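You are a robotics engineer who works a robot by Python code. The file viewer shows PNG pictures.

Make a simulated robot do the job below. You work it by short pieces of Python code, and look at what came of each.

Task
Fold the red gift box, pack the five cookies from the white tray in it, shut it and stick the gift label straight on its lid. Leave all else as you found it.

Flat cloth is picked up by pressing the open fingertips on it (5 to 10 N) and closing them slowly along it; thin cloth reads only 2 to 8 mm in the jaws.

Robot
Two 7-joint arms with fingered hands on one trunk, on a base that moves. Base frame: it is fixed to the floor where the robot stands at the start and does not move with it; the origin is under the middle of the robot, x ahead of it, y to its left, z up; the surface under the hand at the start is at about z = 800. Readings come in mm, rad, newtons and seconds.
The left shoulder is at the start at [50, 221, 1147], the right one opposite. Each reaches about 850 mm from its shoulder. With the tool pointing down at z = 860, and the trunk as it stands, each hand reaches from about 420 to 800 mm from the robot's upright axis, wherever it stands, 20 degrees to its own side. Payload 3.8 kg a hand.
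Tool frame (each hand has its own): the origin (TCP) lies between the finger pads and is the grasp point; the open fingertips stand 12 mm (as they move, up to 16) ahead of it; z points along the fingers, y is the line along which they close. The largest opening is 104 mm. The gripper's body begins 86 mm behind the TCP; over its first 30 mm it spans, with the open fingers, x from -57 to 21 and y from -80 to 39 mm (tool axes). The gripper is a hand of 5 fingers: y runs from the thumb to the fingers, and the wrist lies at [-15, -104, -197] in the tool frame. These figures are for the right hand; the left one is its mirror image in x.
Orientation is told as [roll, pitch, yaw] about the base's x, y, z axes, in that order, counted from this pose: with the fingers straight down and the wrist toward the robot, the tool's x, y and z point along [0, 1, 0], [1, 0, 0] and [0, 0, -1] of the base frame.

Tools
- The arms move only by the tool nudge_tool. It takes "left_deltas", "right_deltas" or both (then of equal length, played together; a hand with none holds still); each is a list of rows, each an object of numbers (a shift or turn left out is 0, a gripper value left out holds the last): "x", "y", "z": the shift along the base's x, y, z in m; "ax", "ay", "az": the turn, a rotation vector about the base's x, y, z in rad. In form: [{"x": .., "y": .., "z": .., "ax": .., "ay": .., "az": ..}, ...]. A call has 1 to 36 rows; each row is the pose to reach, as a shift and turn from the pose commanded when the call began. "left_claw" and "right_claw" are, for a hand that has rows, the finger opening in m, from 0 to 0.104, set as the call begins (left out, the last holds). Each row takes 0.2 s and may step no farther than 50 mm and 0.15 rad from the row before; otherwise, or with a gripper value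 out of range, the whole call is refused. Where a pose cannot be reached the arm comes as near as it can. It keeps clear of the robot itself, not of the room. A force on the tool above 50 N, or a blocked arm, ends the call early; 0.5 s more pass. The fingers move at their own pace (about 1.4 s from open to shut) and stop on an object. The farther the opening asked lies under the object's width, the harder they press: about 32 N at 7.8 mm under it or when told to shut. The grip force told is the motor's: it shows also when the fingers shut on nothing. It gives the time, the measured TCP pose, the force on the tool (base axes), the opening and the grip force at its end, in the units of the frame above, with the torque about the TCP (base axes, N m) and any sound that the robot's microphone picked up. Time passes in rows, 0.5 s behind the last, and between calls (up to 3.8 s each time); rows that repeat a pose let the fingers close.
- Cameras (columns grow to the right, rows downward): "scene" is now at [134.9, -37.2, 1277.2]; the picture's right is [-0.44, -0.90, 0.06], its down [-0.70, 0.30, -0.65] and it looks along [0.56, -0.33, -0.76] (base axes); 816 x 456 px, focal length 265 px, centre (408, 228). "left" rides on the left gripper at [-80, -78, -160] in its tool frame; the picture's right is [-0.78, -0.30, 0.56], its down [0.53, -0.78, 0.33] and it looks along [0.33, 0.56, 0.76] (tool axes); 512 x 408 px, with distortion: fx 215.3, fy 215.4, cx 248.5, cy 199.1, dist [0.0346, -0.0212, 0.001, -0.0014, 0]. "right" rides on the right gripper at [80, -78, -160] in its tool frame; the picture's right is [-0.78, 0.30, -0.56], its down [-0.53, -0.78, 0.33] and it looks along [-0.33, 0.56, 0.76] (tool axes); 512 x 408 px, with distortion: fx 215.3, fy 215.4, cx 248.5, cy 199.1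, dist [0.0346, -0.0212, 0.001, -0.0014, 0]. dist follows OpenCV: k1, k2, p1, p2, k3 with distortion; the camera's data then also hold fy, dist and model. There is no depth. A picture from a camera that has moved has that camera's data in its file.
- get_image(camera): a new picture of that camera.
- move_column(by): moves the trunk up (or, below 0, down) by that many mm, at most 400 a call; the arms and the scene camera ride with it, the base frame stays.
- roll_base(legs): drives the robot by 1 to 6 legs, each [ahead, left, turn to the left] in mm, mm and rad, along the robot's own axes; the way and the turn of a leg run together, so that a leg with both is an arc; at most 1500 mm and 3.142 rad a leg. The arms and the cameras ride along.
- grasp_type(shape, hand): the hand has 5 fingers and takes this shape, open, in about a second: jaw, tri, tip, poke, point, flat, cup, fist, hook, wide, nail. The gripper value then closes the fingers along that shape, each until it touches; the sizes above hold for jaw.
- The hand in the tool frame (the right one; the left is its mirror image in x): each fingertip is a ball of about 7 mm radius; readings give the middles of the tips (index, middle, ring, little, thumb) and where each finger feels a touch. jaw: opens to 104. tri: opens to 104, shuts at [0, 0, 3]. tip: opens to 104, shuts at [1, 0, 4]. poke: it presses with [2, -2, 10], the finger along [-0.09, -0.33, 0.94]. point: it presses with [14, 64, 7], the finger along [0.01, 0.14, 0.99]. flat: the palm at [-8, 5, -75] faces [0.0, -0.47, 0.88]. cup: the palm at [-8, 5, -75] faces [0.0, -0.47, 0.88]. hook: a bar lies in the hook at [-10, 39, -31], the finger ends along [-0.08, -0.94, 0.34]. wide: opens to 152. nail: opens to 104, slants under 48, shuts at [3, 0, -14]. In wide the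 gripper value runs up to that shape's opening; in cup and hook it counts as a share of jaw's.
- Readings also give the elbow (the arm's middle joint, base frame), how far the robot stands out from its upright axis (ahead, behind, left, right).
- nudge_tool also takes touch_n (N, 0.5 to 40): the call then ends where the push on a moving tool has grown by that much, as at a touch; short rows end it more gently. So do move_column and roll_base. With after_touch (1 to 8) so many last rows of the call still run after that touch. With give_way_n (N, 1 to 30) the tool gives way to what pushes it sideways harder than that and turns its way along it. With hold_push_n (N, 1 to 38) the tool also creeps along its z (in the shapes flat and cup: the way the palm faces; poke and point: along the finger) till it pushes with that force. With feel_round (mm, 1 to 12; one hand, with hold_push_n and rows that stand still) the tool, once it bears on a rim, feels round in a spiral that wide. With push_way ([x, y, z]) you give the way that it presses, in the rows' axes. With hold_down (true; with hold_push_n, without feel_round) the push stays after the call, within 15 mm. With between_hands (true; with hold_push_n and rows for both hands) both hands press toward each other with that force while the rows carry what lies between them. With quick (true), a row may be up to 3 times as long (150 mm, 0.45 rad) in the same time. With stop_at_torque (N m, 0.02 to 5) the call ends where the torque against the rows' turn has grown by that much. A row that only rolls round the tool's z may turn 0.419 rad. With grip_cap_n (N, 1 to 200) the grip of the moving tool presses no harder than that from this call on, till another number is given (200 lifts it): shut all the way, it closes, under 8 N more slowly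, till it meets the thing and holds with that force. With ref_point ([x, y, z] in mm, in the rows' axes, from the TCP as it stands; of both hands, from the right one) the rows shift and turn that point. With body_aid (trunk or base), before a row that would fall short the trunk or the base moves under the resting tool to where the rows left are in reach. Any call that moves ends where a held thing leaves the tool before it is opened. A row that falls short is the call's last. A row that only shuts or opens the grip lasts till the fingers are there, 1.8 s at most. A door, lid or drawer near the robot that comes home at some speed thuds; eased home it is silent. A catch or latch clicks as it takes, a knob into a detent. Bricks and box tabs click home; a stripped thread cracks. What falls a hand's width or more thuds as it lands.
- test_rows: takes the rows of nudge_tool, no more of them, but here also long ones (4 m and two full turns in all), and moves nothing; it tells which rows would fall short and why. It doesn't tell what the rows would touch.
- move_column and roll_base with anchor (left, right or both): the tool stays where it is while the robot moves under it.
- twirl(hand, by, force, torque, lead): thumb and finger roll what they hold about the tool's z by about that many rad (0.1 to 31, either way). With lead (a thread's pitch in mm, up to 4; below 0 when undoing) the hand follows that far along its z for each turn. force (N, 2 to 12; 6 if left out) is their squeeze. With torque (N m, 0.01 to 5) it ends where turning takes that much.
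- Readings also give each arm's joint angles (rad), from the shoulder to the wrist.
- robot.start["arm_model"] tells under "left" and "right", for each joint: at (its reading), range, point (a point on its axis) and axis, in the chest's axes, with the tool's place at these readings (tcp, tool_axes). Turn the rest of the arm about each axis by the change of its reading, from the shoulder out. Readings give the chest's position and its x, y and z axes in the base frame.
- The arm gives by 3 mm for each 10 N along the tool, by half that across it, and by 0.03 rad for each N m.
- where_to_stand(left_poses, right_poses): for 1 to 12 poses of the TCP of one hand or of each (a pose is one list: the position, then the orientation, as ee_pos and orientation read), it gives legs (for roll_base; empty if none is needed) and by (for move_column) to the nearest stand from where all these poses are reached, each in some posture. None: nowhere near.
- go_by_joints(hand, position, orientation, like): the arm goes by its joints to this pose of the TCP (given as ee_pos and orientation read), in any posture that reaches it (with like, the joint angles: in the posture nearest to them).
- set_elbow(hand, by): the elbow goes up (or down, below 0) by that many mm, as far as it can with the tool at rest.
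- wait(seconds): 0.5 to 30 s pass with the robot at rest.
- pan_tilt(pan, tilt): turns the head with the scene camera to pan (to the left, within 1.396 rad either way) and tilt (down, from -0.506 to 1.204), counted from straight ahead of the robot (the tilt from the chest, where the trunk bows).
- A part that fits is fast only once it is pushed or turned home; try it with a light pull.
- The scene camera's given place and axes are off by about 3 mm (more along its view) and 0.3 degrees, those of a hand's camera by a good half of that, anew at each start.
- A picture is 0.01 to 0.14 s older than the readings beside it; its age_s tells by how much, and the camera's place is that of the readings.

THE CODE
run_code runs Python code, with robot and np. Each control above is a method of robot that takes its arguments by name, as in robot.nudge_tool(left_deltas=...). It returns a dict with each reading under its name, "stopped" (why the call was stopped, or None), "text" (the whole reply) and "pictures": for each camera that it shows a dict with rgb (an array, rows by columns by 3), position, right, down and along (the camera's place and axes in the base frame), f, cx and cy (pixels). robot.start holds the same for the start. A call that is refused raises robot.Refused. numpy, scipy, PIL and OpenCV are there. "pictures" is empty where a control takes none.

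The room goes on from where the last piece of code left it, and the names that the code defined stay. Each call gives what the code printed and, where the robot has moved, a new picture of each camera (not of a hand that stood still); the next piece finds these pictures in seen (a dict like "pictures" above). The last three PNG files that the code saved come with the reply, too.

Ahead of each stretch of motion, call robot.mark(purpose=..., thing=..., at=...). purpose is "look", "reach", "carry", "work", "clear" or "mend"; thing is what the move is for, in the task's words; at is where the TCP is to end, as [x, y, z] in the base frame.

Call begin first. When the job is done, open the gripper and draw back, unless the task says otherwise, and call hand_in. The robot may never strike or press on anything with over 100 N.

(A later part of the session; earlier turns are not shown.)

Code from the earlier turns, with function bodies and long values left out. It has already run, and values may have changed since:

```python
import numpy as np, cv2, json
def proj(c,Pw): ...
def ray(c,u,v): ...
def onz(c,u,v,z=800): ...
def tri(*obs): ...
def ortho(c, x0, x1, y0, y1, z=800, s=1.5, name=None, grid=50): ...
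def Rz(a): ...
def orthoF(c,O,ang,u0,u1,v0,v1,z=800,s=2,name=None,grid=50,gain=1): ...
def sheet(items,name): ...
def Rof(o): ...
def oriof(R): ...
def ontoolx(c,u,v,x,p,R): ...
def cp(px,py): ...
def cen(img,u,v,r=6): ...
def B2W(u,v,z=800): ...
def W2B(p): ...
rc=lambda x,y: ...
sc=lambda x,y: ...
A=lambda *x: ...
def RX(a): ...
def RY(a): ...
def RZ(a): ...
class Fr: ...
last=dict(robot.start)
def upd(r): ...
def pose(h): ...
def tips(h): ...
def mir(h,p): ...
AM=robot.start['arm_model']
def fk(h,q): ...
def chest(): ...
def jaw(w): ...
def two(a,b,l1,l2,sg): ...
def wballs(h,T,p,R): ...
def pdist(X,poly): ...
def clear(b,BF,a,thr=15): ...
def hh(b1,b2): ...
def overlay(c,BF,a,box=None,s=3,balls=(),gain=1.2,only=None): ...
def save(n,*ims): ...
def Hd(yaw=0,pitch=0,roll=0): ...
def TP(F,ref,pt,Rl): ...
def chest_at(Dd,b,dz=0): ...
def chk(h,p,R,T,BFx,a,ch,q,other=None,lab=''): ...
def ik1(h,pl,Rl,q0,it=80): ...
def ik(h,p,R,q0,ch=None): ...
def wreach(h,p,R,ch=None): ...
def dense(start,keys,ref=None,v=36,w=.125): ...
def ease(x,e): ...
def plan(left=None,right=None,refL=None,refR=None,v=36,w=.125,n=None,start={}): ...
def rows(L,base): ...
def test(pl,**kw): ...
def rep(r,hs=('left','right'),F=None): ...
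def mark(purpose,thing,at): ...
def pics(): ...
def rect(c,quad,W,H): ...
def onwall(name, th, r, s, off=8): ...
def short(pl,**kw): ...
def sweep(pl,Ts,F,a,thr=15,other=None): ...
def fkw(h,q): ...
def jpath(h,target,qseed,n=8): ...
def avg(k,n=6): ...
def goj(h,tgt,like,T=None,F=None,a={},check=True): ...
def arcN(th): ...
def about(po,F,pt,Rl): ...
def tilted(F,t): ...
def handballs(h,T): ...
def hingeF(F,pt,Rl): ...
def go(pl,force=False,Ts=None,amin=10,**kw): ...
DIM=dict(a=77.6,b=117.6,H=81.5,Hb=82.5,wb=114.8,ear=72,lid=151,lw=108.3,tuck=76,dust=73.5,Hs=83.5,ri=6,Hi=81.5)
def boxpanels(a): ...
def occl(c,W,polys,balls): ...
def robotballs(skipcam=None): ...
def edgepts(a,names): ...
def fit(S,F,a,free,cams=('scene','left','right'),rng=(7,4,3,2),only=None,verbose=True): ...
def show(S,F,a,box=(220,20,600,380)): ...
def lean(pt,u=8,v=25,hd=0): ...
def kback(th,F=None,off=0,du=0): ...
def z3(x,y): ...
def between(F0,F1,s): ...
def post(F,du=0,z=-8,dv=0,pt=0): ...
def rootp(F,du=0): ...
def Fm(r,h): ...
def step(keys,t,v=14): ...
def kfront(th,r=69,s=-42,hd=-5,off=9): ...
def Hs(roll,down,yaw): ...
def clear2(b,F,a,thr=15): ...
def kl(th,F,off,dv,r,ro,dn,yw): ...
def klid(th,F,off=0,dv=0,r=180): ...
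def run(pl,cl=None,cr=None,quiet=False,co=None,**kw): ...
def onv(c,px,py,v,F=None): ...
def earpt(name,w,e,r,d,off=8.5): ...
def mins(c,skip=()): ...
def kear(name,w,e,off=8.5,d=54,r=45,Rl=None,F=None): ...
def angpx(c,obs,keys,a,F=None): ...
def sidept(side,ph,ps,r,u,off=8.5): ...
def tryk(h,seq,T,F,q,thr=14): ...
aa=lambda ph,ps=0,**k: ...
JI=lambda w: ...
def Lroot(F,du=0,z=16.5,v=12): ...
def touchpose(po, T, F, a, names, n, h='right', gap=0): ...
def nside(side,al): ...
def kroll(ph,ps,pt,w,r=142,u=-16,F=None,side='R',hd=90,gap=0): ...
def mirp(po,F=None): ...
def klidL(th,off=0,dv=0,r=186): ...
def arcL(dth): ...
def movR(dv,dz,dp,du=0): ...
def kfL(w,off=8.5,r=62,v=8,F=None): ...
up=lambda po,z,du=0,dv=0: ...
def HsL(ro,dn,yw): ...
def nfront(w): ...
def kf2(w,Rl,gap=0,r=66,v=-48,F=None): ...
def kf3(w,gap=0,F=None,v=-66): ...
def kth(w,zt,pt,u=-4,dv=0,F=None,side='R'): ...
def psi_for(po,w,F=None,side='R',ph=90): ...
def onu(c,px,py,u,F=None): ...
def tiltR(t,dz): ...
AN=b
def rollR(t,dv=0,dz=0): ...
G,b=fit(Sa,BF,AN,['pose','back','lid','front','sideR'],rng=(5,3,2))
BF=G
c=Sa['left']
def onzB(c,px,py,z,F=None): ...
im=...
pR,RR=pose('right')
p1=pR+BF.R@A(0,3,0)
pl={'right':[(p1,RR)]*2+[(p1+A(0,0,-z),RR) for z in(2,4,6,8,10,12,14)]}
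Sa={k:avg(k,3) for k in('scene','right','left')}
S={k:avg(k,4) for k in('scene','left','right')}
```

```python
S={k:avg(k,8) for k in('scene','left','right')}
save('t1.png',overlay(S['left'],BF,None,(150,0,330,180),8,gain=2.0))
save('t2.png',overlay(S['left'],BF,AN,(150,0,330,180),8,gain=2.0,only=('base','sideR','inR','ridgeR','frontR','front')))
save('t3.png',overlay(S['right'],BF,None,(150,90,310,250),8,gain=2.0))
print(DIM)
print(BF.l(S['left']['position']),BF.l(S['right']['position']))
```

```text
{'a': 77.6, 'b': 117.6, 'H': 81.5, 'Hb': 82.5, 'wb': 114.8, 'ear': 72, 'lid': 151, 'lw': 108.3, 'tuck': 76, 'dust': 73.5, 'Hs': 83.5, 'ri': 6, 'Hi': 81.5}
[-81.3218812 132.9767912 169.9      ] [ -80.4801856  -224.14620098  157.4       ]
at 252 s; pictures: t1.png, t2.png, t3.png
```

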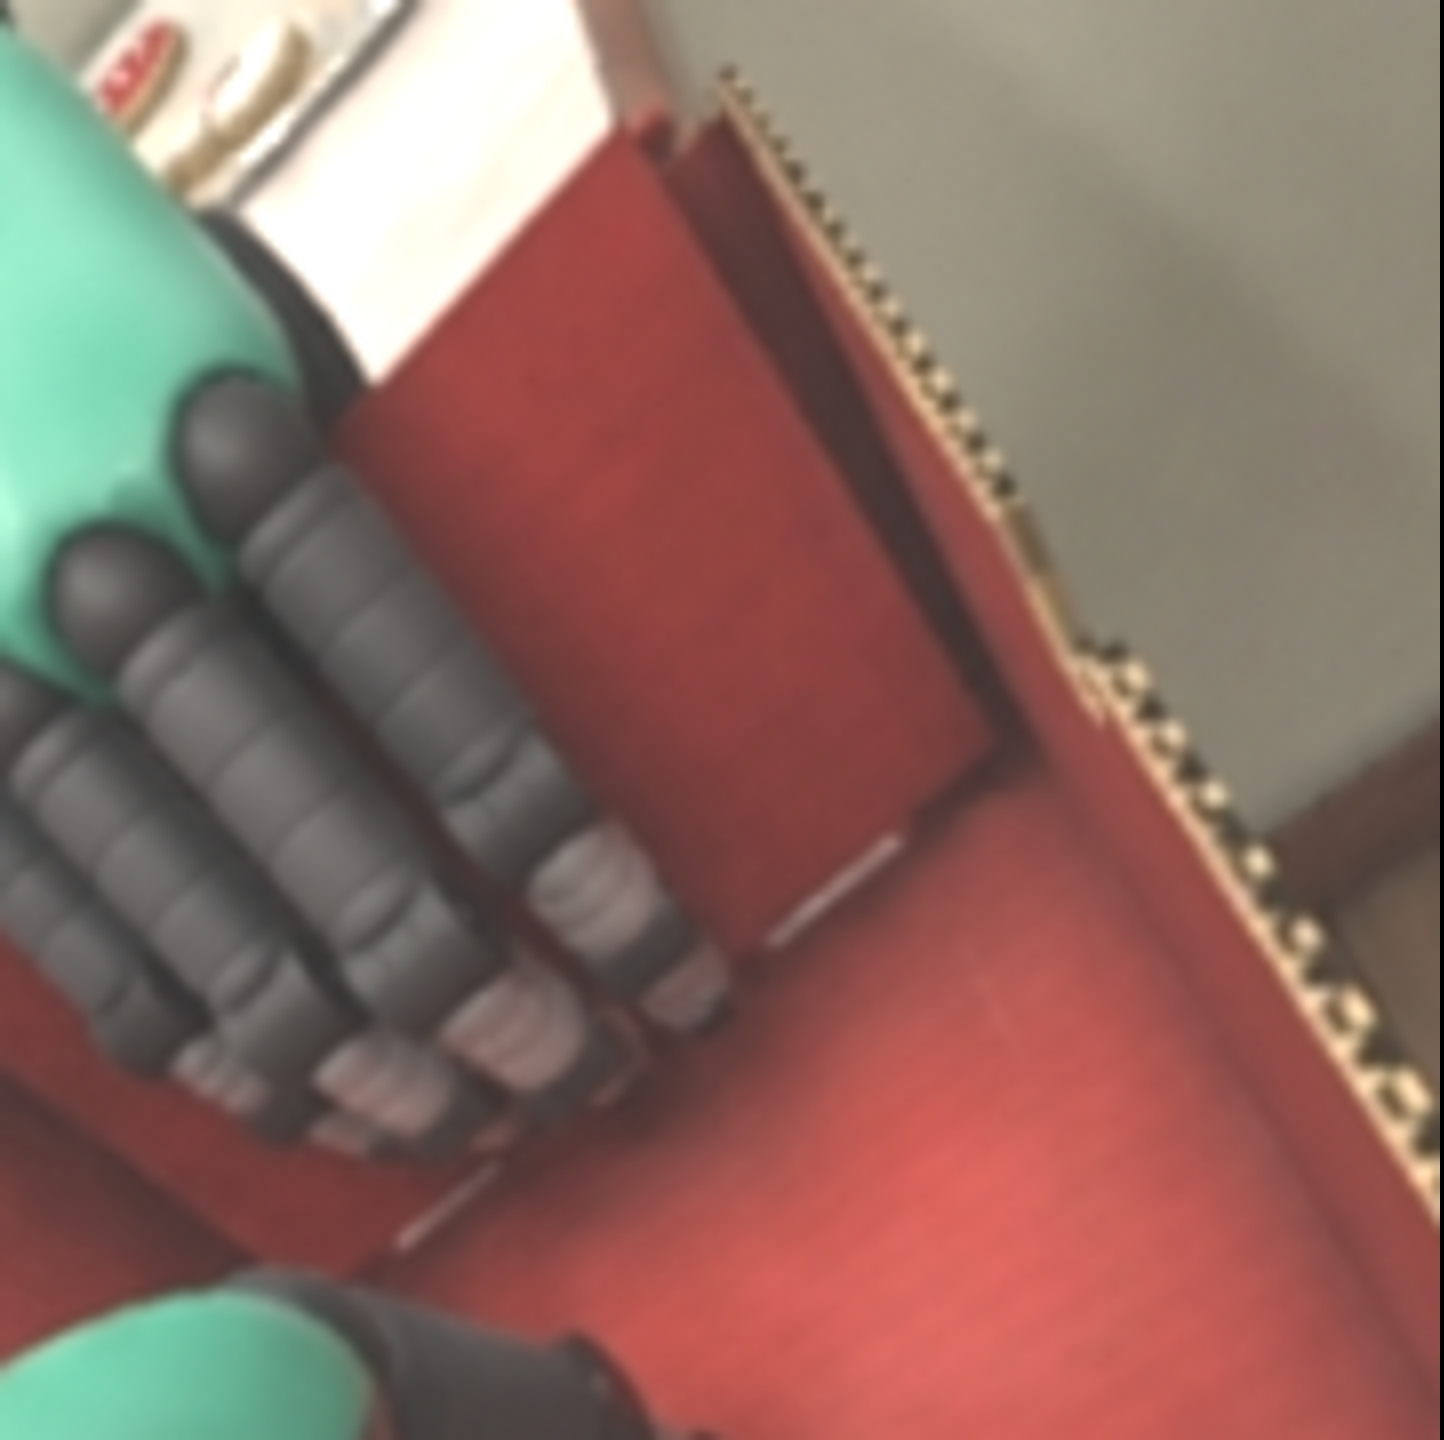

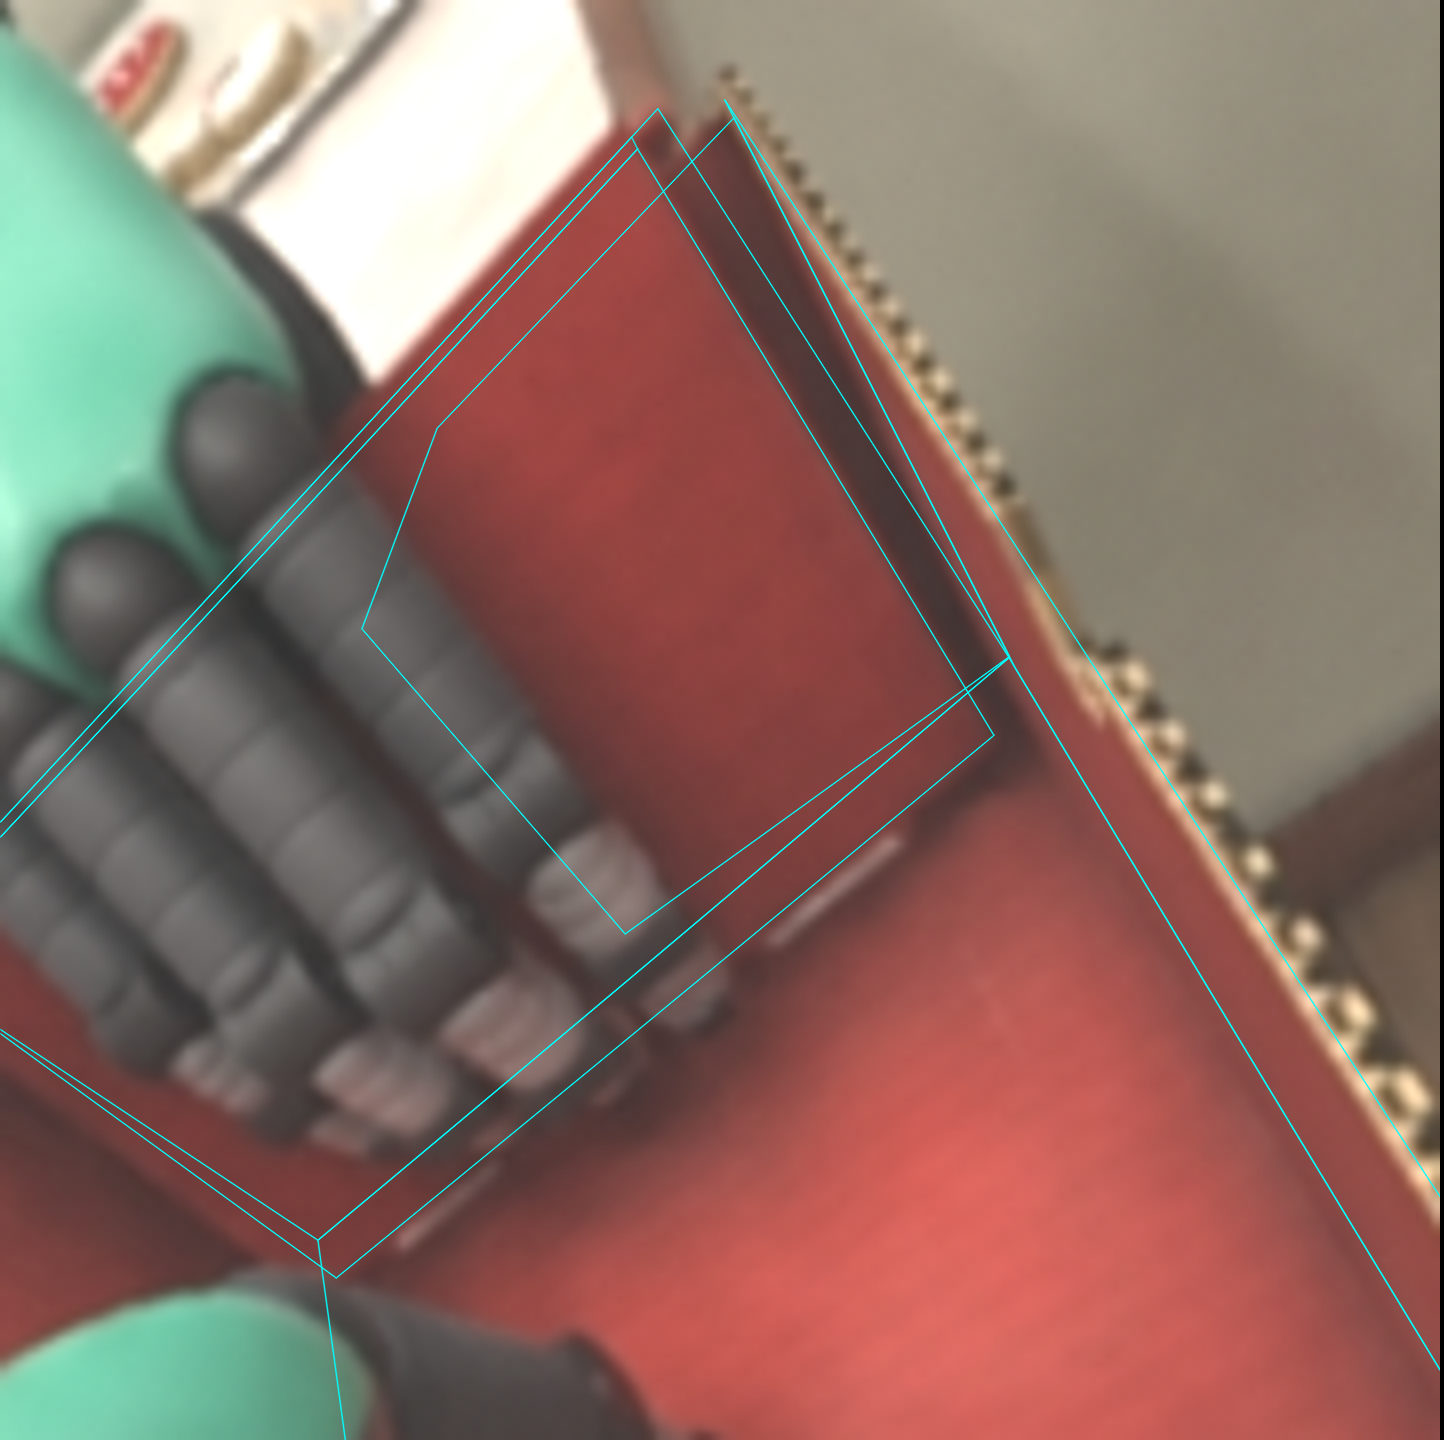

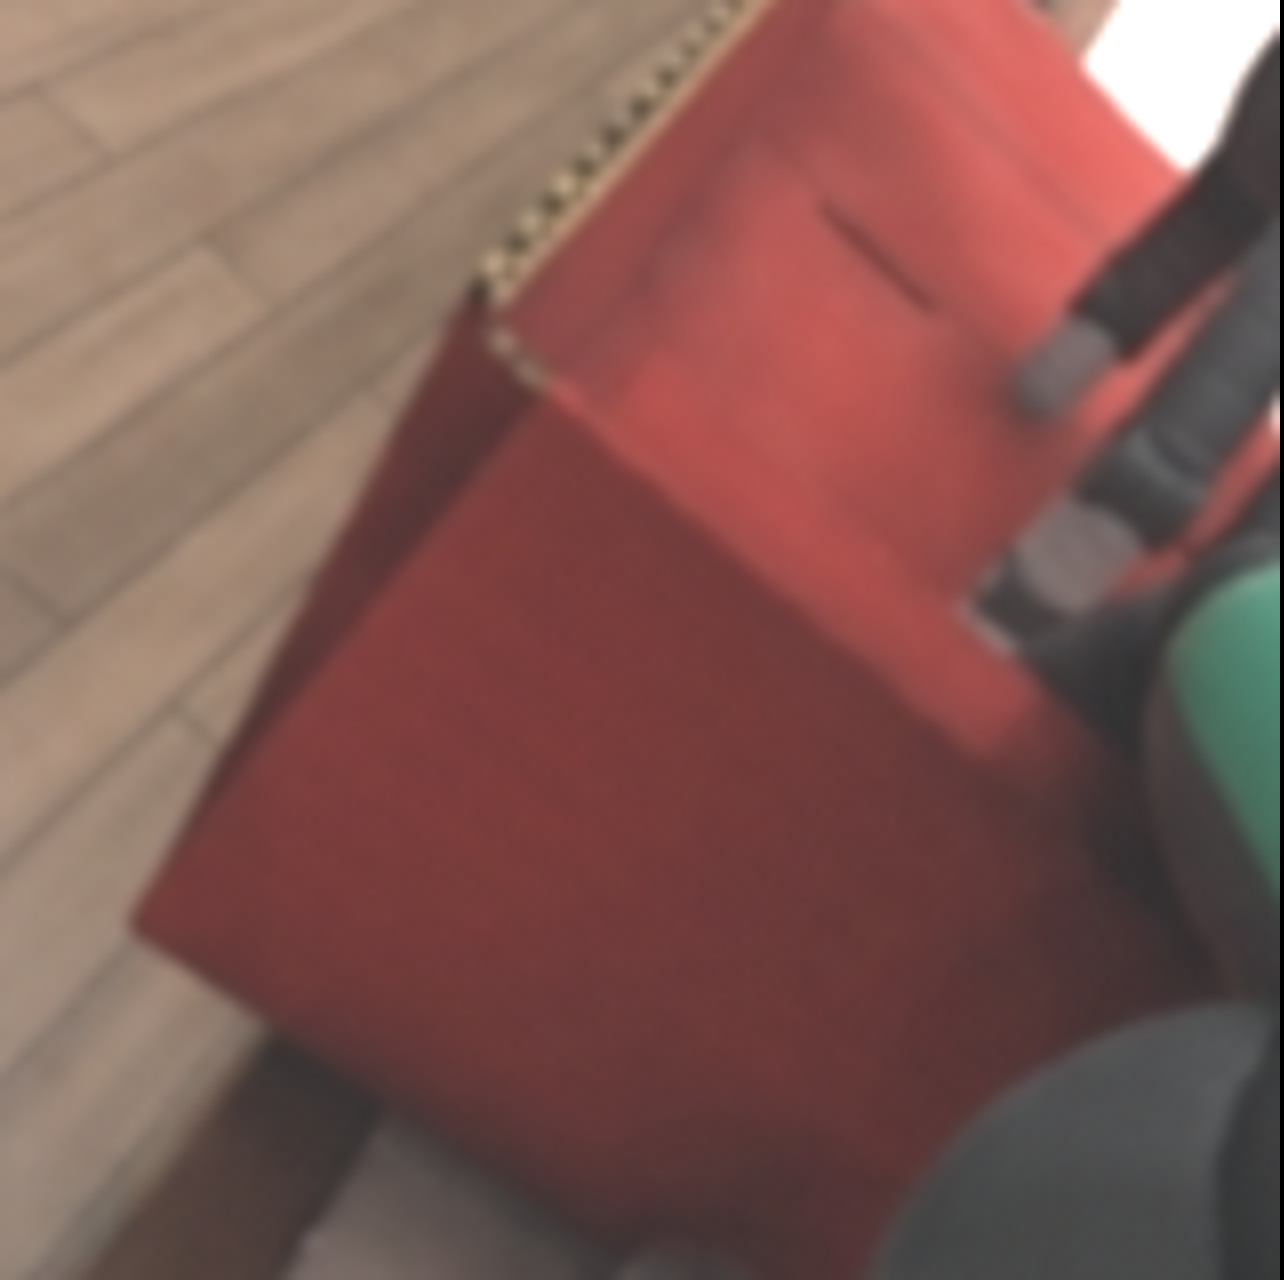

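```python
S['scene']=avg('scene',16)
save('t1.png',overlay(S['scene'],BF,None,(410,190,490,290),12,gain=2.0))
save('t2.png',overlay(S['scene'],BF,AN,(410,190,490,290),12,gain=2.0,only=('base','sideR','inR','ridgeR','frontR','front')))
```

```text
at 252 s; pictures: t1.png, t2.png
```

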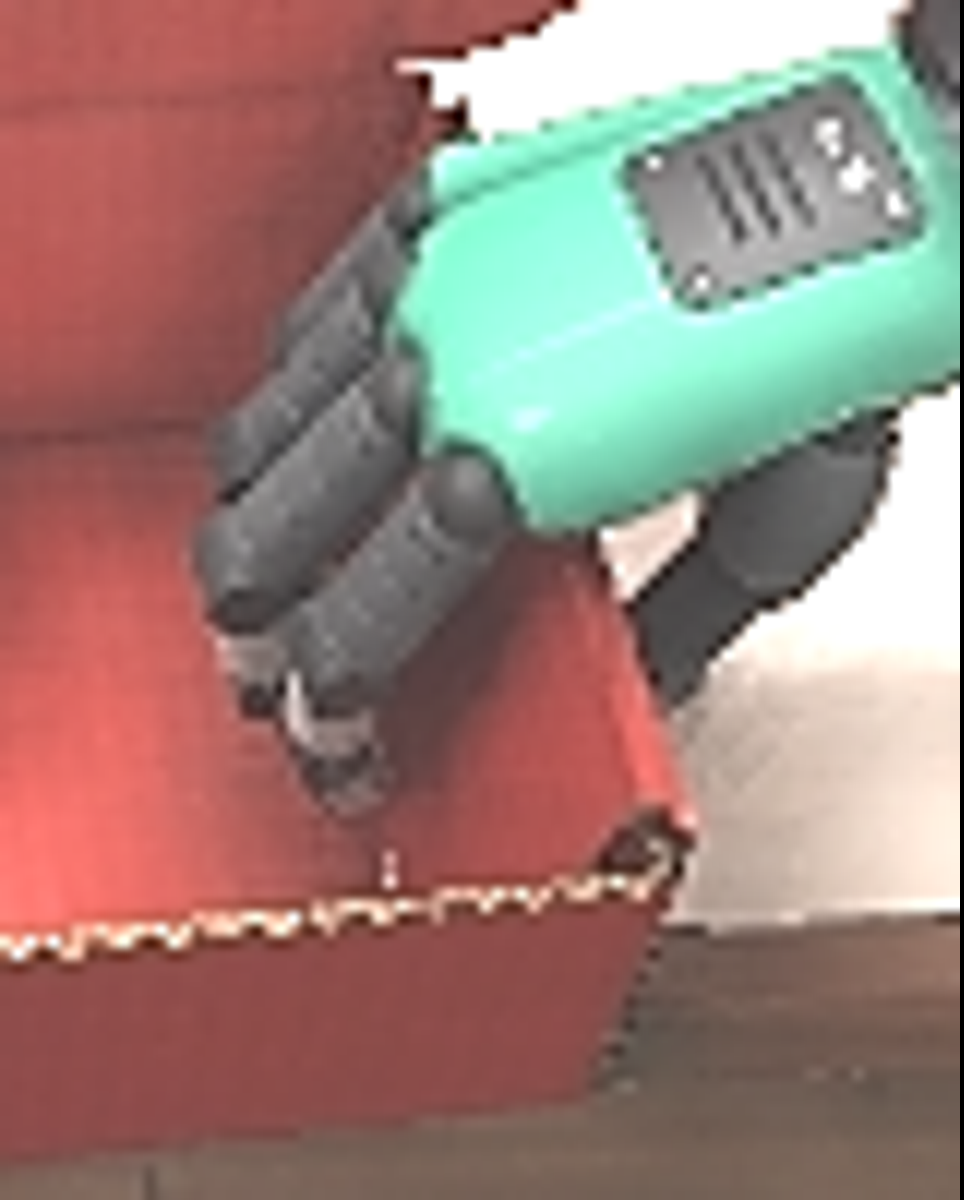

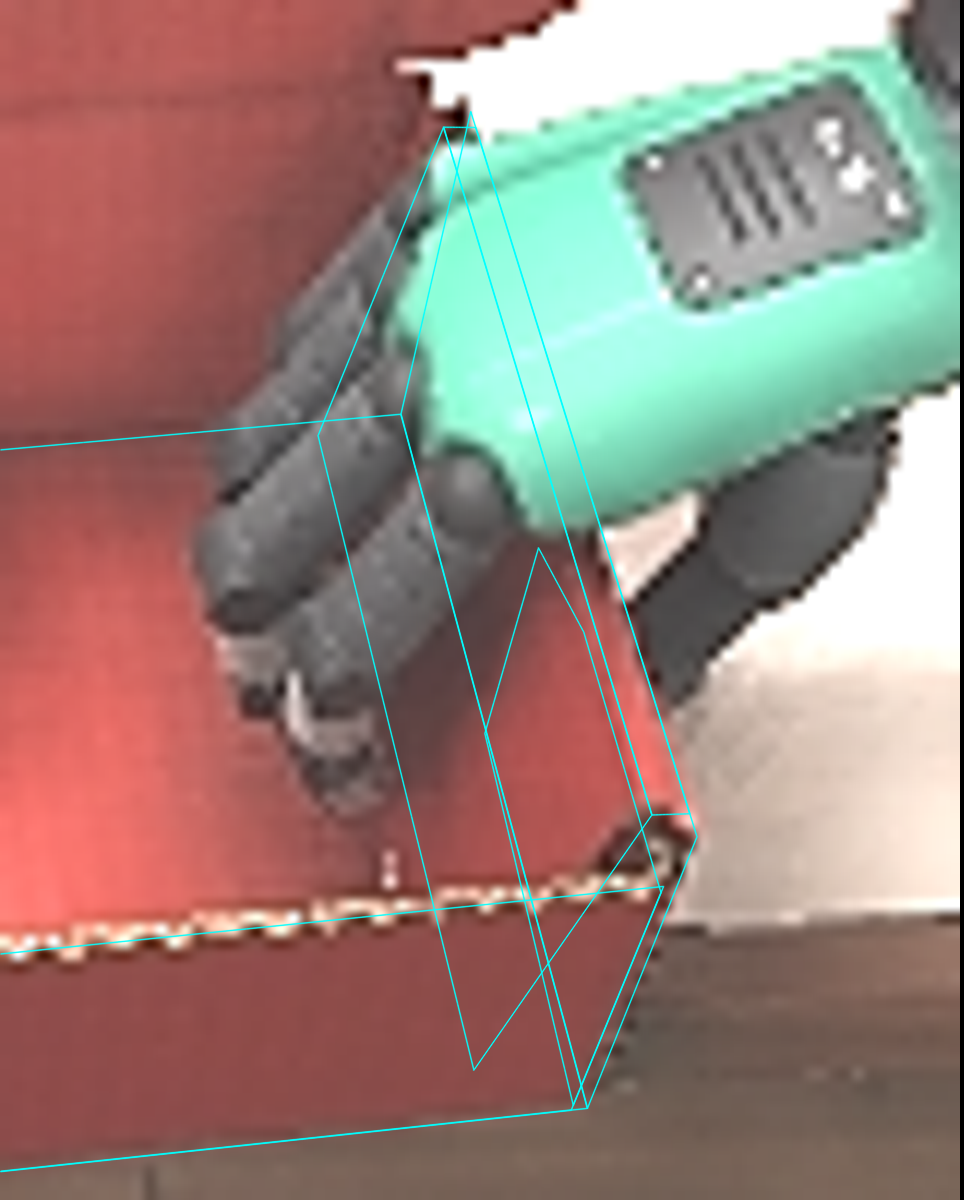

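```python
Lz=lambda x,y:(S['left'],150+x/8-.5,y/8-.5)
Sz=lambda x,y:(S['scene'],410+x/12-.5,190+y/12-.5)
Rz=lambda x,y:(S['right'],150+x/8-.5,90+y/8-.5)
p,e=tri(Lz(773,942),Sz(390,850));print('front tab back end',BF.l(p).round(1),np.round(e,1))
for z in (1,3,5,8,11):
    print(z,[onzB(*Lz(*q),z).round(1)[:2] for q in((900,841),(773,942),(498,1166),(401,1246))],onzB(*Sz(390,850),z).round(1)[:2])
p,e=tri(Lz(660,108),Sz(690,830),Rz(548,388));print('outer top corner',BF.l(p).round(1),np.round(e,1))
p,e=tri(Lz(622,128),Sz(640,808));print('inner top corner',BF.l(p).round(1),np.round(e,1))
p,e=tri(Lz(728,70),Sz(668,890),Rz(484,262));print('front wall corner',BF.l(p).round(1),np.round(e,1))
p,e=tri(Sz(588,1100),Rz(130,922));print('base corner',BF.l(p).round(1),np.round(e,1))
p,R=pose('right')
print('tips',[BF.l(p+R@t).round(1) for t in tips('right')])
print('touch',[None if t is None else BF.l(p+R@np.array(t)).round(1) for t in last['right_touch']])
```

```text
front tab back end [-27.4 -93.4   6.4] [0.7 0.7]
1 [array([-51. , -99.6]), array([ -26.2, -100.2]), array([  34.4, -100.4]), array([  58.3, -100.2])] [-23.3 -94.9]
3 [array([-51.3, -96.8]), array([-26.9, -97.5]), array([ 33.1, -97.6]), array([ 56.7, -97.4])] [-24.5 -94.4]
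5 [array([-51.7, -94.1]), array([-27.5, -94.7]), array([ 31.7, -94.9]), array([ 55. , -94.6])] [-25.7 -93.9]
8 [array([-52.2, -89.9]), array([-28.5, -90.6]), array([ 29.6, -90.7]), array([ 52.6, -90.5])] [-27.6 -93.2]
11 [array([-52.8, -85.8]), array([-29.5, -86.4]), array([ 27.6, -86.6]), array([ 50.1, -86.4])] [-29.4 -92.5]
outer top corner [ -78.3 -119.5   85.8] [1.  1.  1.2]
inner top corner [ -73.7 -113.    88.3] [0.4 0.4]
front wall corner [ -87.1 -113.4   85.6] [1.5 0.8 1.3]
base corner [ -78.1 -117.8    3.2] [0.8 0.8]
tips [array([-16.1, -87.9,  14.7]), array([  0.3, -86.3,  15.8]), array([ 17.9, -88.9,  17.7]), array([ 32.6, -86.6,  30.6]), array([  -7.2, -126.2,    9.1])]
touch [array([-17.4, -93.4,  13.7]), None, None, None, array([  -9.3, -124.6,    2.7])]
at 252 s; pictures: none, as the robot has not moved
```

```python
p0=pose('right')
k=[up(p0,3,0,-1),up(p0,3,0,-21)]
mark('mend','red gift box (right inner wall, tabs into slots)',k[-1][0])
pl=plan(right=k,v=4)
print(len(pl['right']))
r=run(pl,co={'right':[0,0,-3]},touch_n=9)
print(last['right_fingertips'],last['right_touch'])
S=pics();save('t1.png',overlay(S['left'],BF,None,(150,0,330,180),6,gain=2.0))
```

```text
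7
stopped: stopped in row 7 (right hand): the force on the tool changed by as much as was asked; the commanded pose now lies on the row's line, as far along as the tool got t 254.2
  right B [  -9.1 -122.6   18.5] F [-0.4  4.5 -0.5] M [-0.19  0.03  0.04] w 31.4 g 0.0 q [ 0.6  0.6 -0.4  1.6  1.5 -1.5 -1.2]
  > left_still pressing with: 30
  > left_touch: [-, [7.8, 45.8, 12.2], -, -, [-3.4, -51.5, 11.5]]
  > right_touch: [[6.0, 17.0, 3.2], -, -, [-47.7, 17.6, -66.6], -]
  > right joints allow a turn about the tool's z of: [2.793, -2.094]
  > stops so far: 1
  > stopped in row 7 (right hand): the force on the tool changed by as much as was asked; the commanded pose now lies on the row's line, as far along as the tool got
  off right [-0.3  9.4  1.7] 0.5
[[5.7, 23.0, 3.9], [-10.8, 21.9, 3.6], [-26.9, 24.3, 0.0], [-42.7, 25.3, -12.3], [0.2, -23.8, 3.6]] [[6.0, 17.0, 3.2], None, None, [-47.7, 17.6, -66.6], None]
at 254 s; pictures: scene, right, t1.png
```

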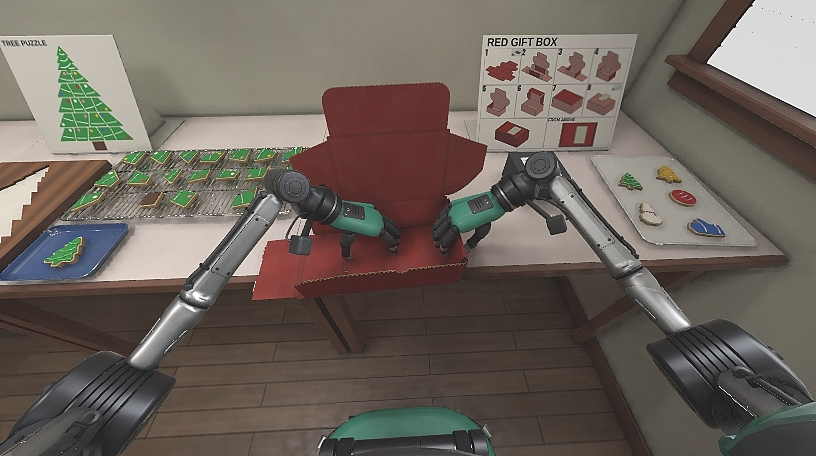

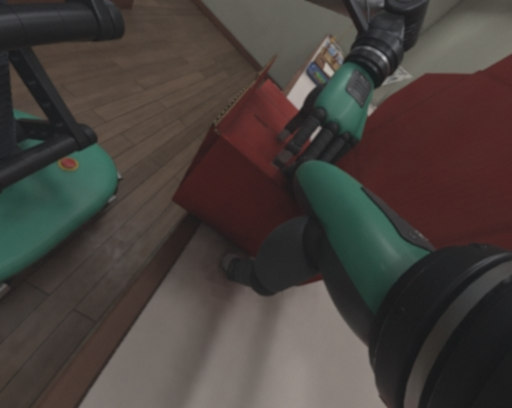

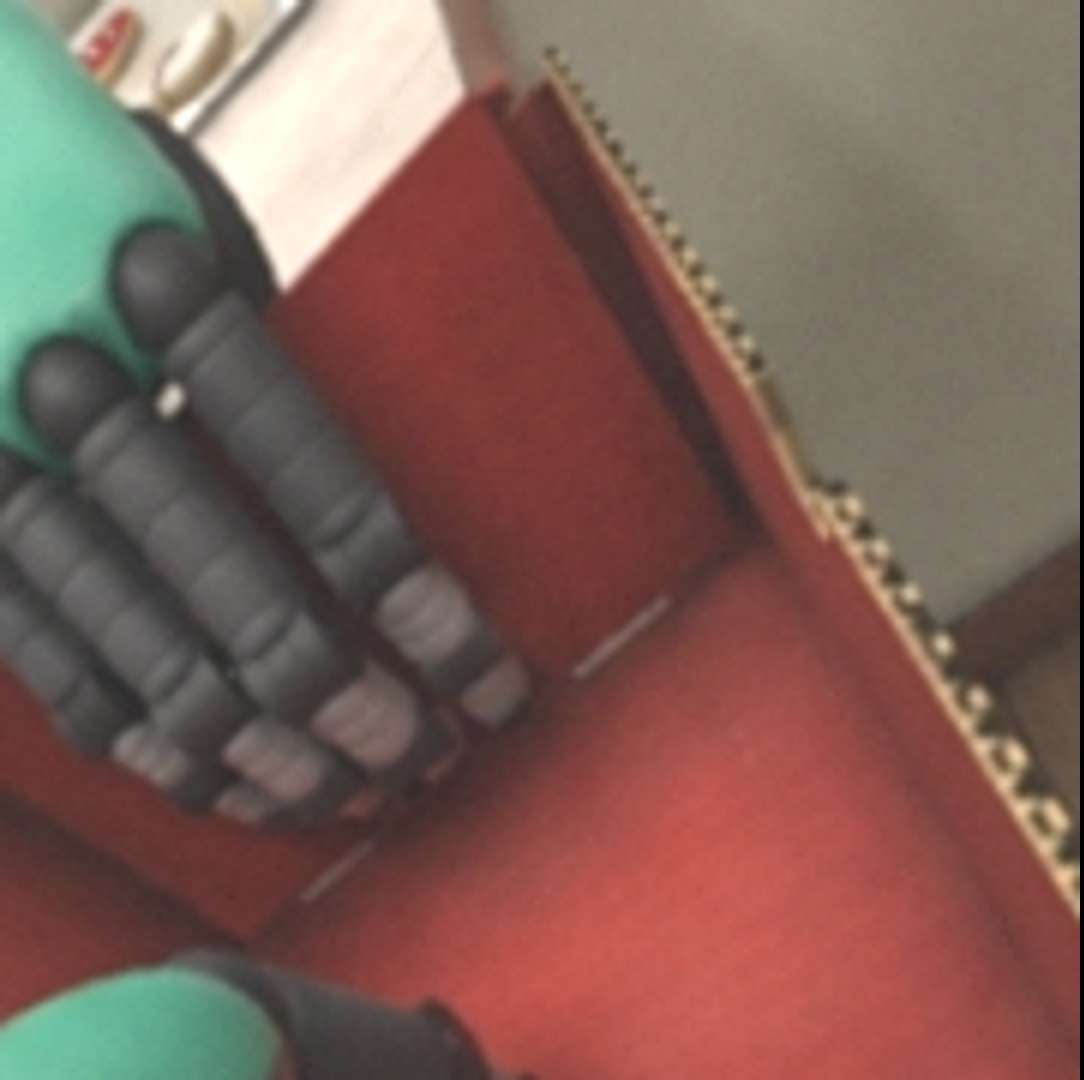

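```python
p0=pose('right');T=tips('right')
it=BF.l(p0[0]+p0[1]@T[0]);print(it)
print(AM['right']['range'])
k=[TP(BF,T[0],it+[0,-3,1],Hd(94,6)),TP(BF,T[0],it+[0,-13,1],Hd(94,2))]
pl=plan(right=k,v=4,refR=T[0]);print(len(pl['right']),short(pl))
q=tryk('right',[(i,x,AN) for i,x in enumerate(k)],T,BF,np.array(last['right_joint angles']),8)
print(hh(wballs('right',T,*k[-1]),wballs('left',mir('left',tips('left')),*pose('left'))))
```

```text
[-16.71132412 -99.89168978  18.91601279]
[[-1.15192, 2.96706], [-0.40143, 2.56563], [-2.56563, 2.56563], [0.03491, 2.51327], [-2.86234, 2.86234], [-2.00713, 2.00713], [-3.00197, 3.00197]]
5 N=5 every row is in reach
0 [ 0.6  0.6 -0.5  1.6  1.5 -1.5 -1.2] e 0 0.0 mg 0.47 wr 469 elb [-230. -350.  150.] {'frontR:i1': 8, 'frontR:i2': 3, 'frontR:m2': 5, 'backR:m2': 5, 'backR:r2': 7, 'backR:l2': 7, 'sideR:i2': 7, 'sideR:m2': 7, 'ridgeR:i1': 6, 'ridgeR:l1': 8, 'inR:i1': 6, 'inR:i2': -8, 'inR:m2': -8, 'inR:r2': -5, 'inR:l1': 8, 'inR:l2': -2}
1 [ 0.7  0.6 -0.6  1.7  1.4 -1.5 -1.1] e 0 0.0 mg 0.47 wr 464 elb [-230. -360.  160.] {'frontR:i1': 2, 'frontR:i2': -7, 'frontR:m2': -2, 'backR:m2': -1, 'backR:r2': -3, 'backR:l1': 4, 'backR:l2': -1, 'sideR:i1': 7, 'sideR:i2': -3, 'sideR:m2': -3, 'sideR:r2': 1, 'sideR:l2': 3, 'ridgeR:i1': 1, 'ridgeR:m1': 6, 'ridgeR:r1': 7, 'ridgeR:l1': 3, 'inR:i1': -1, 'inR:i2': -8, 'inR:m1': 6, 'inR:m2': -8, 'inR:r1': 7, 'inR:r2': -7, 'inR:l1': 3, 'inR:l2': -7}
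(72, 'r1', 'm1')
at 254 s; pictures: scene
```

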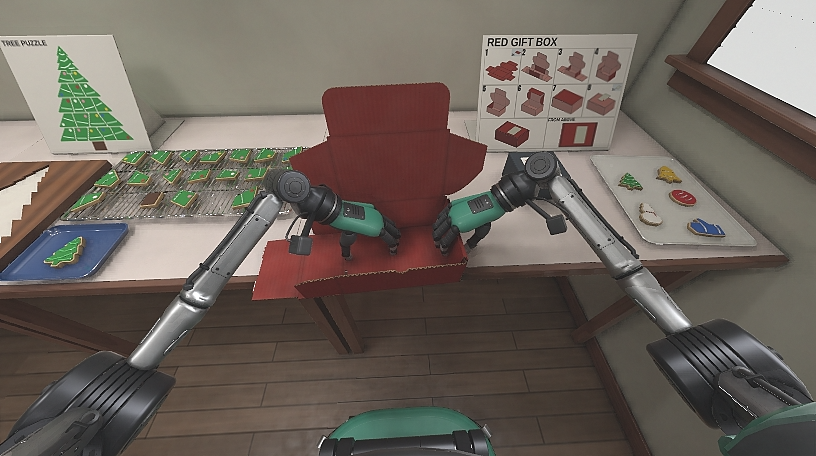

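```python
k=[TP(BF,T[0],it+[0,-3,1],Hd(94,4)),TP(BF,T[0],it+[0,-10,1],Hd(94,-1))]
pl=plan(right=k,v=4,refR=T[0],n=7)
mark('work','red gift box (right inner wall, tabs into slots)',k[-1][0])
r=run(pl,touch_n=8)
print(last['right_fingertips'],last['right_touch'])
S=pics();save('t1.png',overlay(S['left'],BF,None,(150,0,330,180),6,gain=2.0))
print(BF.l(pose('right')[0]+pose('right')[1]@tips('right')[0]))
```

```text
stopped: None t 256.1
  right B [  -9.8 -131.9   23.1] F [-1.1  5.  -3. ] M [-0.04 -0.02  0.01] w 33.6 g 0.1 q [ 0.7  0.6 -0.5  1.7  1.4 -1.6 -1.1]
  > left_still pressing with: 30
  > left_touch: [-, [8.4, 46.2, 11.4], -, -, [-3.9, -51.6, 11.0]]
  > right_touch: [[5.9, 19.9, 4.8], [-10.0, 19.7, 3.5], -, -, -]
  > right joints allow a turn about the tool's z of: [2.967, -2.269]
  > stops so far: 1
[[5.7, 24.7, 4.0], [-10.7, 24.2, 4.8], [-26.9, 24.3, 0.0], [-42.7, 25.3, -12.3], [0.2, -23.8, 3.6]] [[5.9, 19.9, 4.8], [-10.0, 19.7, 3.5], None, None, None]
[ -17.10677278 -107.64082158   18.81907803]
at 256 s; pictures: scene, right, t1.png
```

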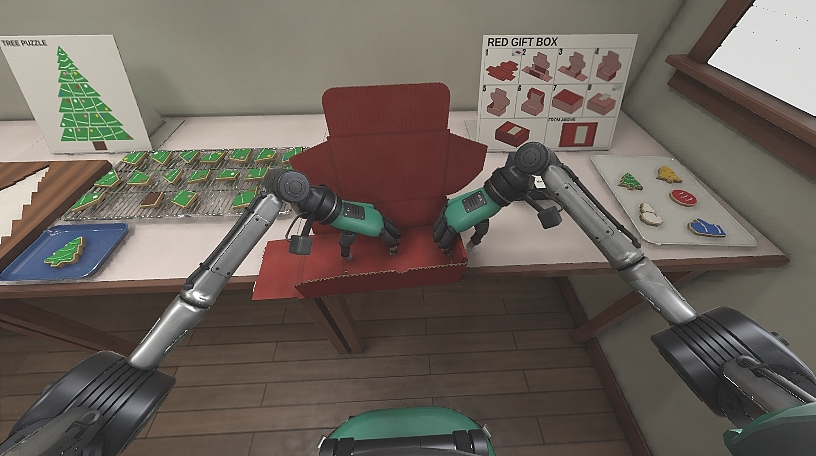

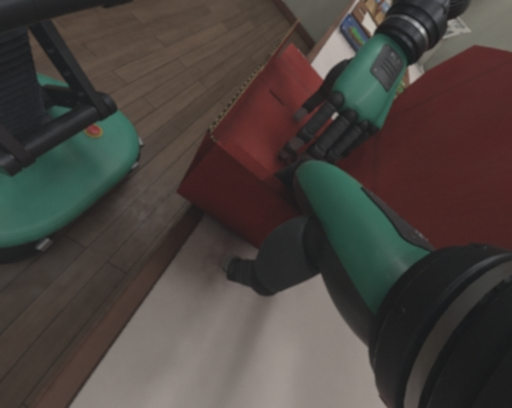

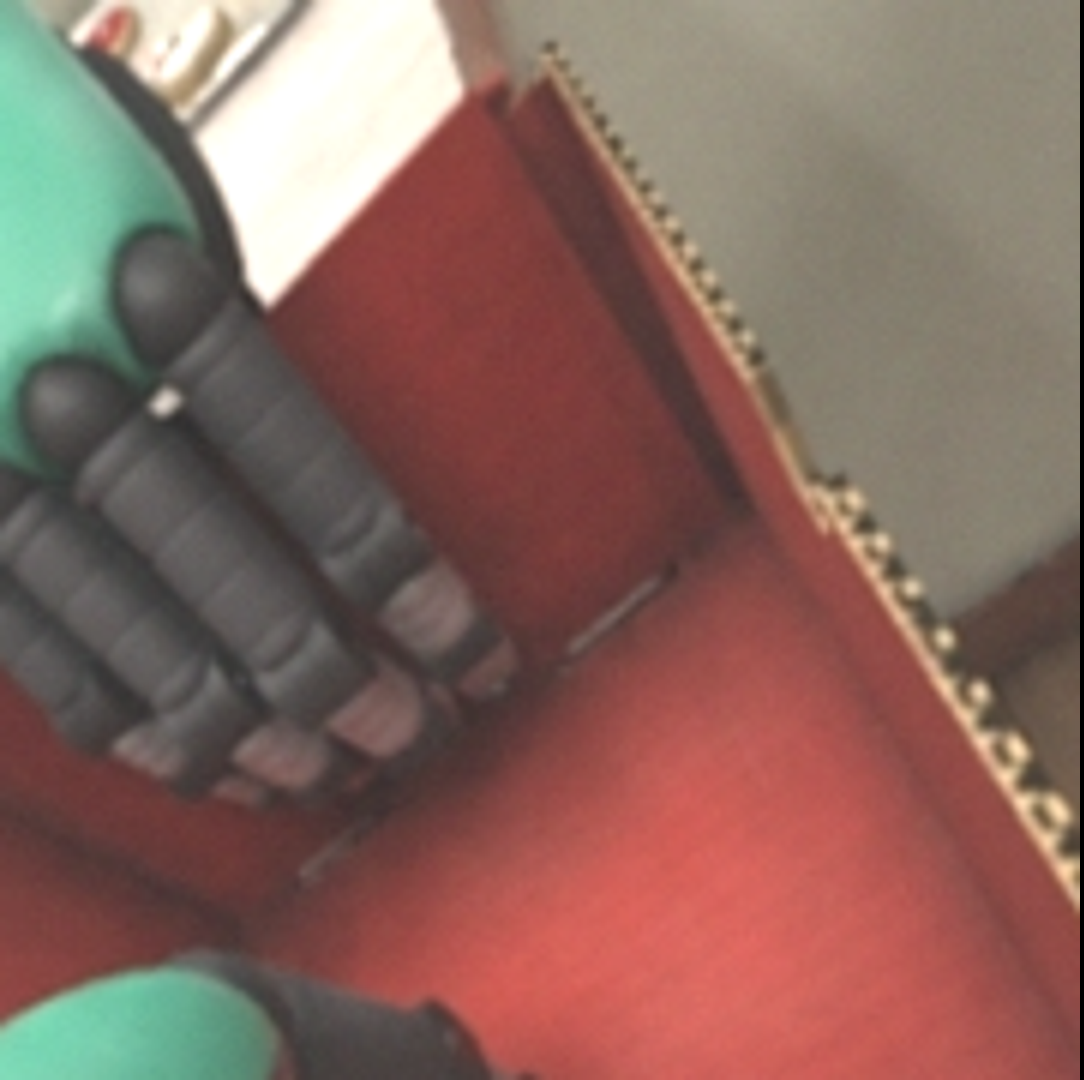

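```python
p0=pose('right')
k=[up(p0,-2.5,0,-2.5),up(p0,-7,0,-5)]
pl=plan(right=k,v=3,n=5)
mark('work','red gift box (right inner wall, tabs into slots)',k[-1][0])
r=run(pl,co={'right':BF.R@A(0,-.7,.9)},touch_n=14)
print(last['right_fingertips'],last['right_touch'])
S=pics();save('t1.png',overlay(S['left'],BF,None,(150,0,330,180),6,gain=2.0))
print(BF.l(pose('right')[0]+pose('right')[1]@tips('right')[0]))
```

```text
stopped: None t 257.6
  right B [  -9.4 -131.7   19.3] F [ 0.7 11.1  6.7] M [ 0.15 -0.01 -0.01] w 32.7 g 0.0 q [ 0.7  0.6 -0.5  1.7  1.4 -1.6 -1.1]
  > left_still pressing with: 30
  > left_touch: [-, [7.6, 46.9, 11.9], -, -, [-3.5, -52.1, 10.3]]
  > right_touch: [[6.4, 19.8, 4.2], [-10.4, 19.0, 4.1], -, -, -]
  > right joints allow a turn about the tool's z of: [2.967, -2.269]
  > stops so far: 1
  off right [0.5 5.2 3.2] 0.6
[[5.7, 24.7, 4.0], [-10.7, 24.2, 4.8], [-26.9, 24.3, 0.0], [-42.7, 25.3, -12.3], [0.2, -23.8, 3.6]] [[6.4, 19.8, 4.2], [-10.4, 19.0, 4.1], None, None, None]
[ -16.64195173 -107.38651169   15.26019833]
at 258 s; pictures: scene, right, t1.png
```

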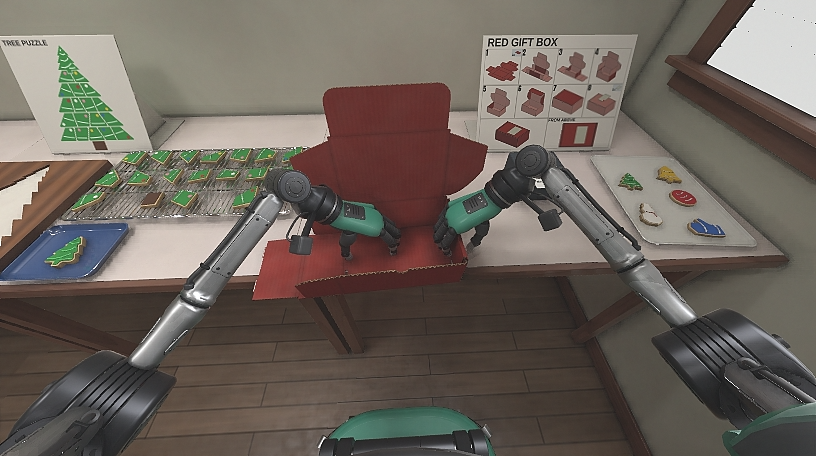

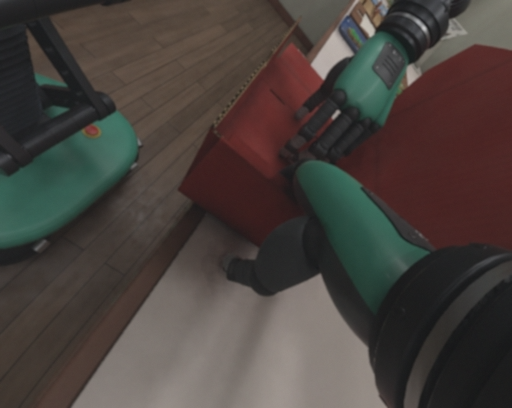

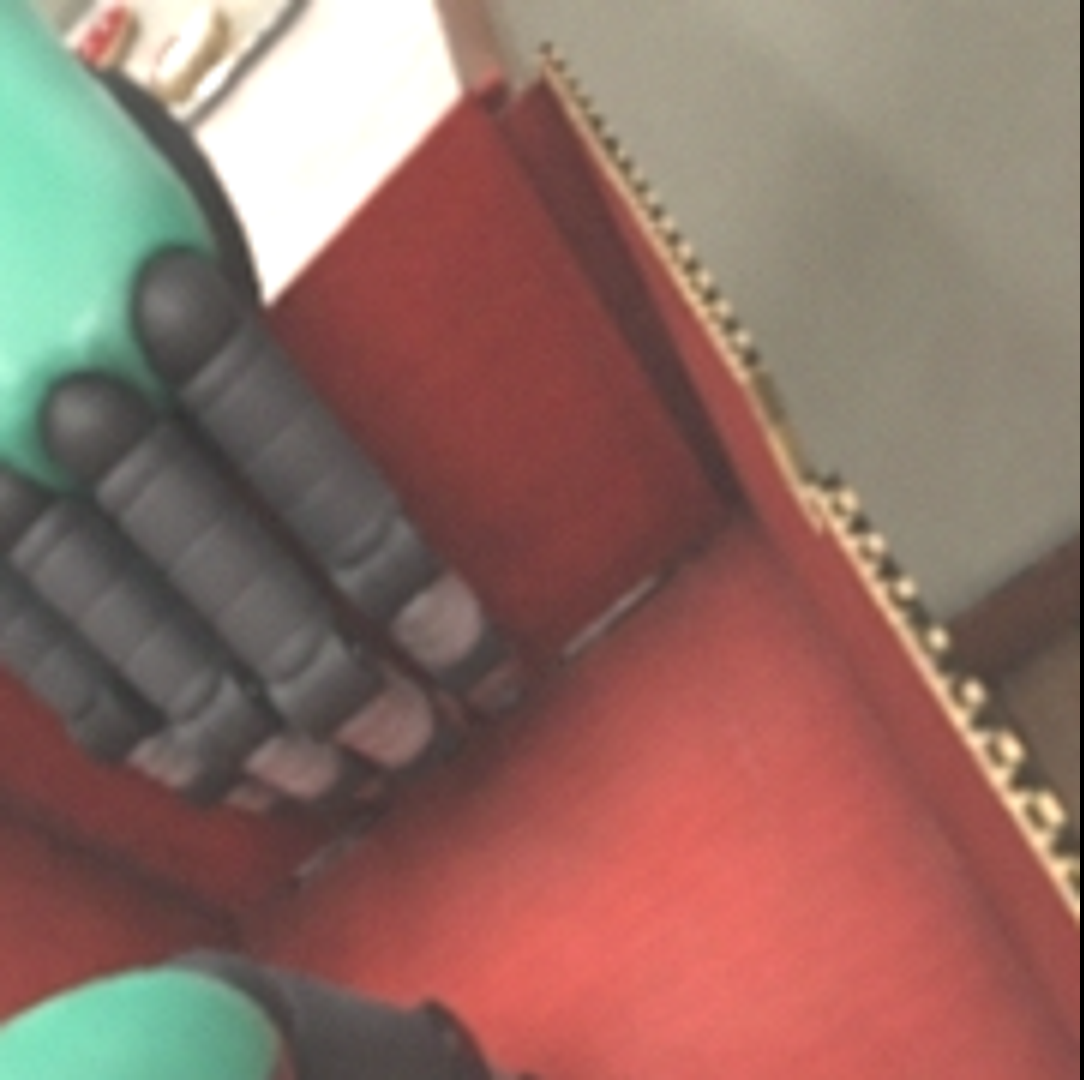

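```python
print(r['text']);print([k for k in r.keys()])
S={k:avg(k,10) for k in('scene','left','right')}
save('t1.png',overlay(S['left'],BF,None,(185,75,285,160),12,gain=2.6))
save('t2.png',overlay(S['left'],BF,None,(200,0,260,50),16,gain=2.0),overlay(S['right'],BF,None,(185,110,245,160),16,gain=2.6))
```

```text
clock: 257.6
left_ee_pos: [382.5, -37.8, 813.5]
left_orientation: [0.01, -0.007, -1.74]
left_ft_force: [-2.8, -1.5, 30.1]
left_still pressing with: 30
left_moment: [0.2, -0.09, 0.07]
left_grip_width: 77.3
left_grasp_force: 0.1
left_shape: jaw
left_fingertips: [[-6.5, 46.7, 4.3], [10.6, 46.4, 4.0], [27.3, 48.6, 0.0], [42.9, 48.1, -15.1], [0.1, -47.2, 2.9]]
left_touch: [-, [7.6, 46.9, 11.9], -, -, [-3.5, -52.1, 10.3]]
left_joint angles: [0.59, 0.45, -0.552, 1.77, 1.1, -1.433, -0.775]
left_elbow: [210.1, 307.0, 923.3]
right_ee_pos: [325.7, -218.9, 819.8]
right_orientation: [-0.007, 0.0, 1.403]
right_ft_force: [3.2, 10.6, 6.7]
right_moment: [0.14, -0.04, -0.01]
right_grip_width: 32.7
right_grasp_force: 0.0
right_shape: jaw
right_fingertips: [[5.7, 24.7, 4.0], [-10.7, 24.2, 4.8], [-26.9, 24.3, 0.0], [-42.7, 25.3, -12.3], [0.2, -23.8, 3.6]]
right_touch: [[6.4, 19.8, 4.2], [-10.4, 19.0, 4.1], -, -, -]
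right_joint angles: [0.653, 0.595, -0.522, 1.67, 1.361, -1.564, -1.126]
right_elbow: [4.6, -368.9, 948.0]
right joints allow a turn about the tool's z of: [2.967, -2.269]
trunk travel left (down, up): [-233.0, 224.0]
robot x, y, heading: [-76.0, 42.7, -0.3]
stands out: [537.0, 364.0, 410.0, 450.0]
chest position: [-66.0, 42.6, 1161.0]
chest axes: [[0.9468, -0.295, -0.1286], [0.2974, 0.9547, -0.0007], [0.123, -0.0376, 0.9917]]
head pan, tilt: [-0.051, 0.75]
stops so far: 1
['stopped', 'text', 'clock', 'left_ee_pos', 'left_orientation', 'left_ft_force', 'left_still pressing with', 'left_moment', 'left_grip_width', 'left_grasp_force', 'left_shape', 'left_fingertips', 'left_touch', 'left_joint angles', 'left_elbow', 'right_ee_pos', 'right_orientation', 'right_ft_force', 'right_moment', 'right_grip_width', 'right_grasp_force', 'right_shape', 'right_fingertips', 'right_touch', 'right_joint angles', 'right_elbow', "right joints allow a turn about the tool's z of", 'trunk travel left (down, up)', 'robot x, y, heading', 'stands out', 'chest position', 'chest axes', 'head pan, tilt', 'stops so far', 'pictures']
at 258 s; pictures: t1.png, t2.png
```

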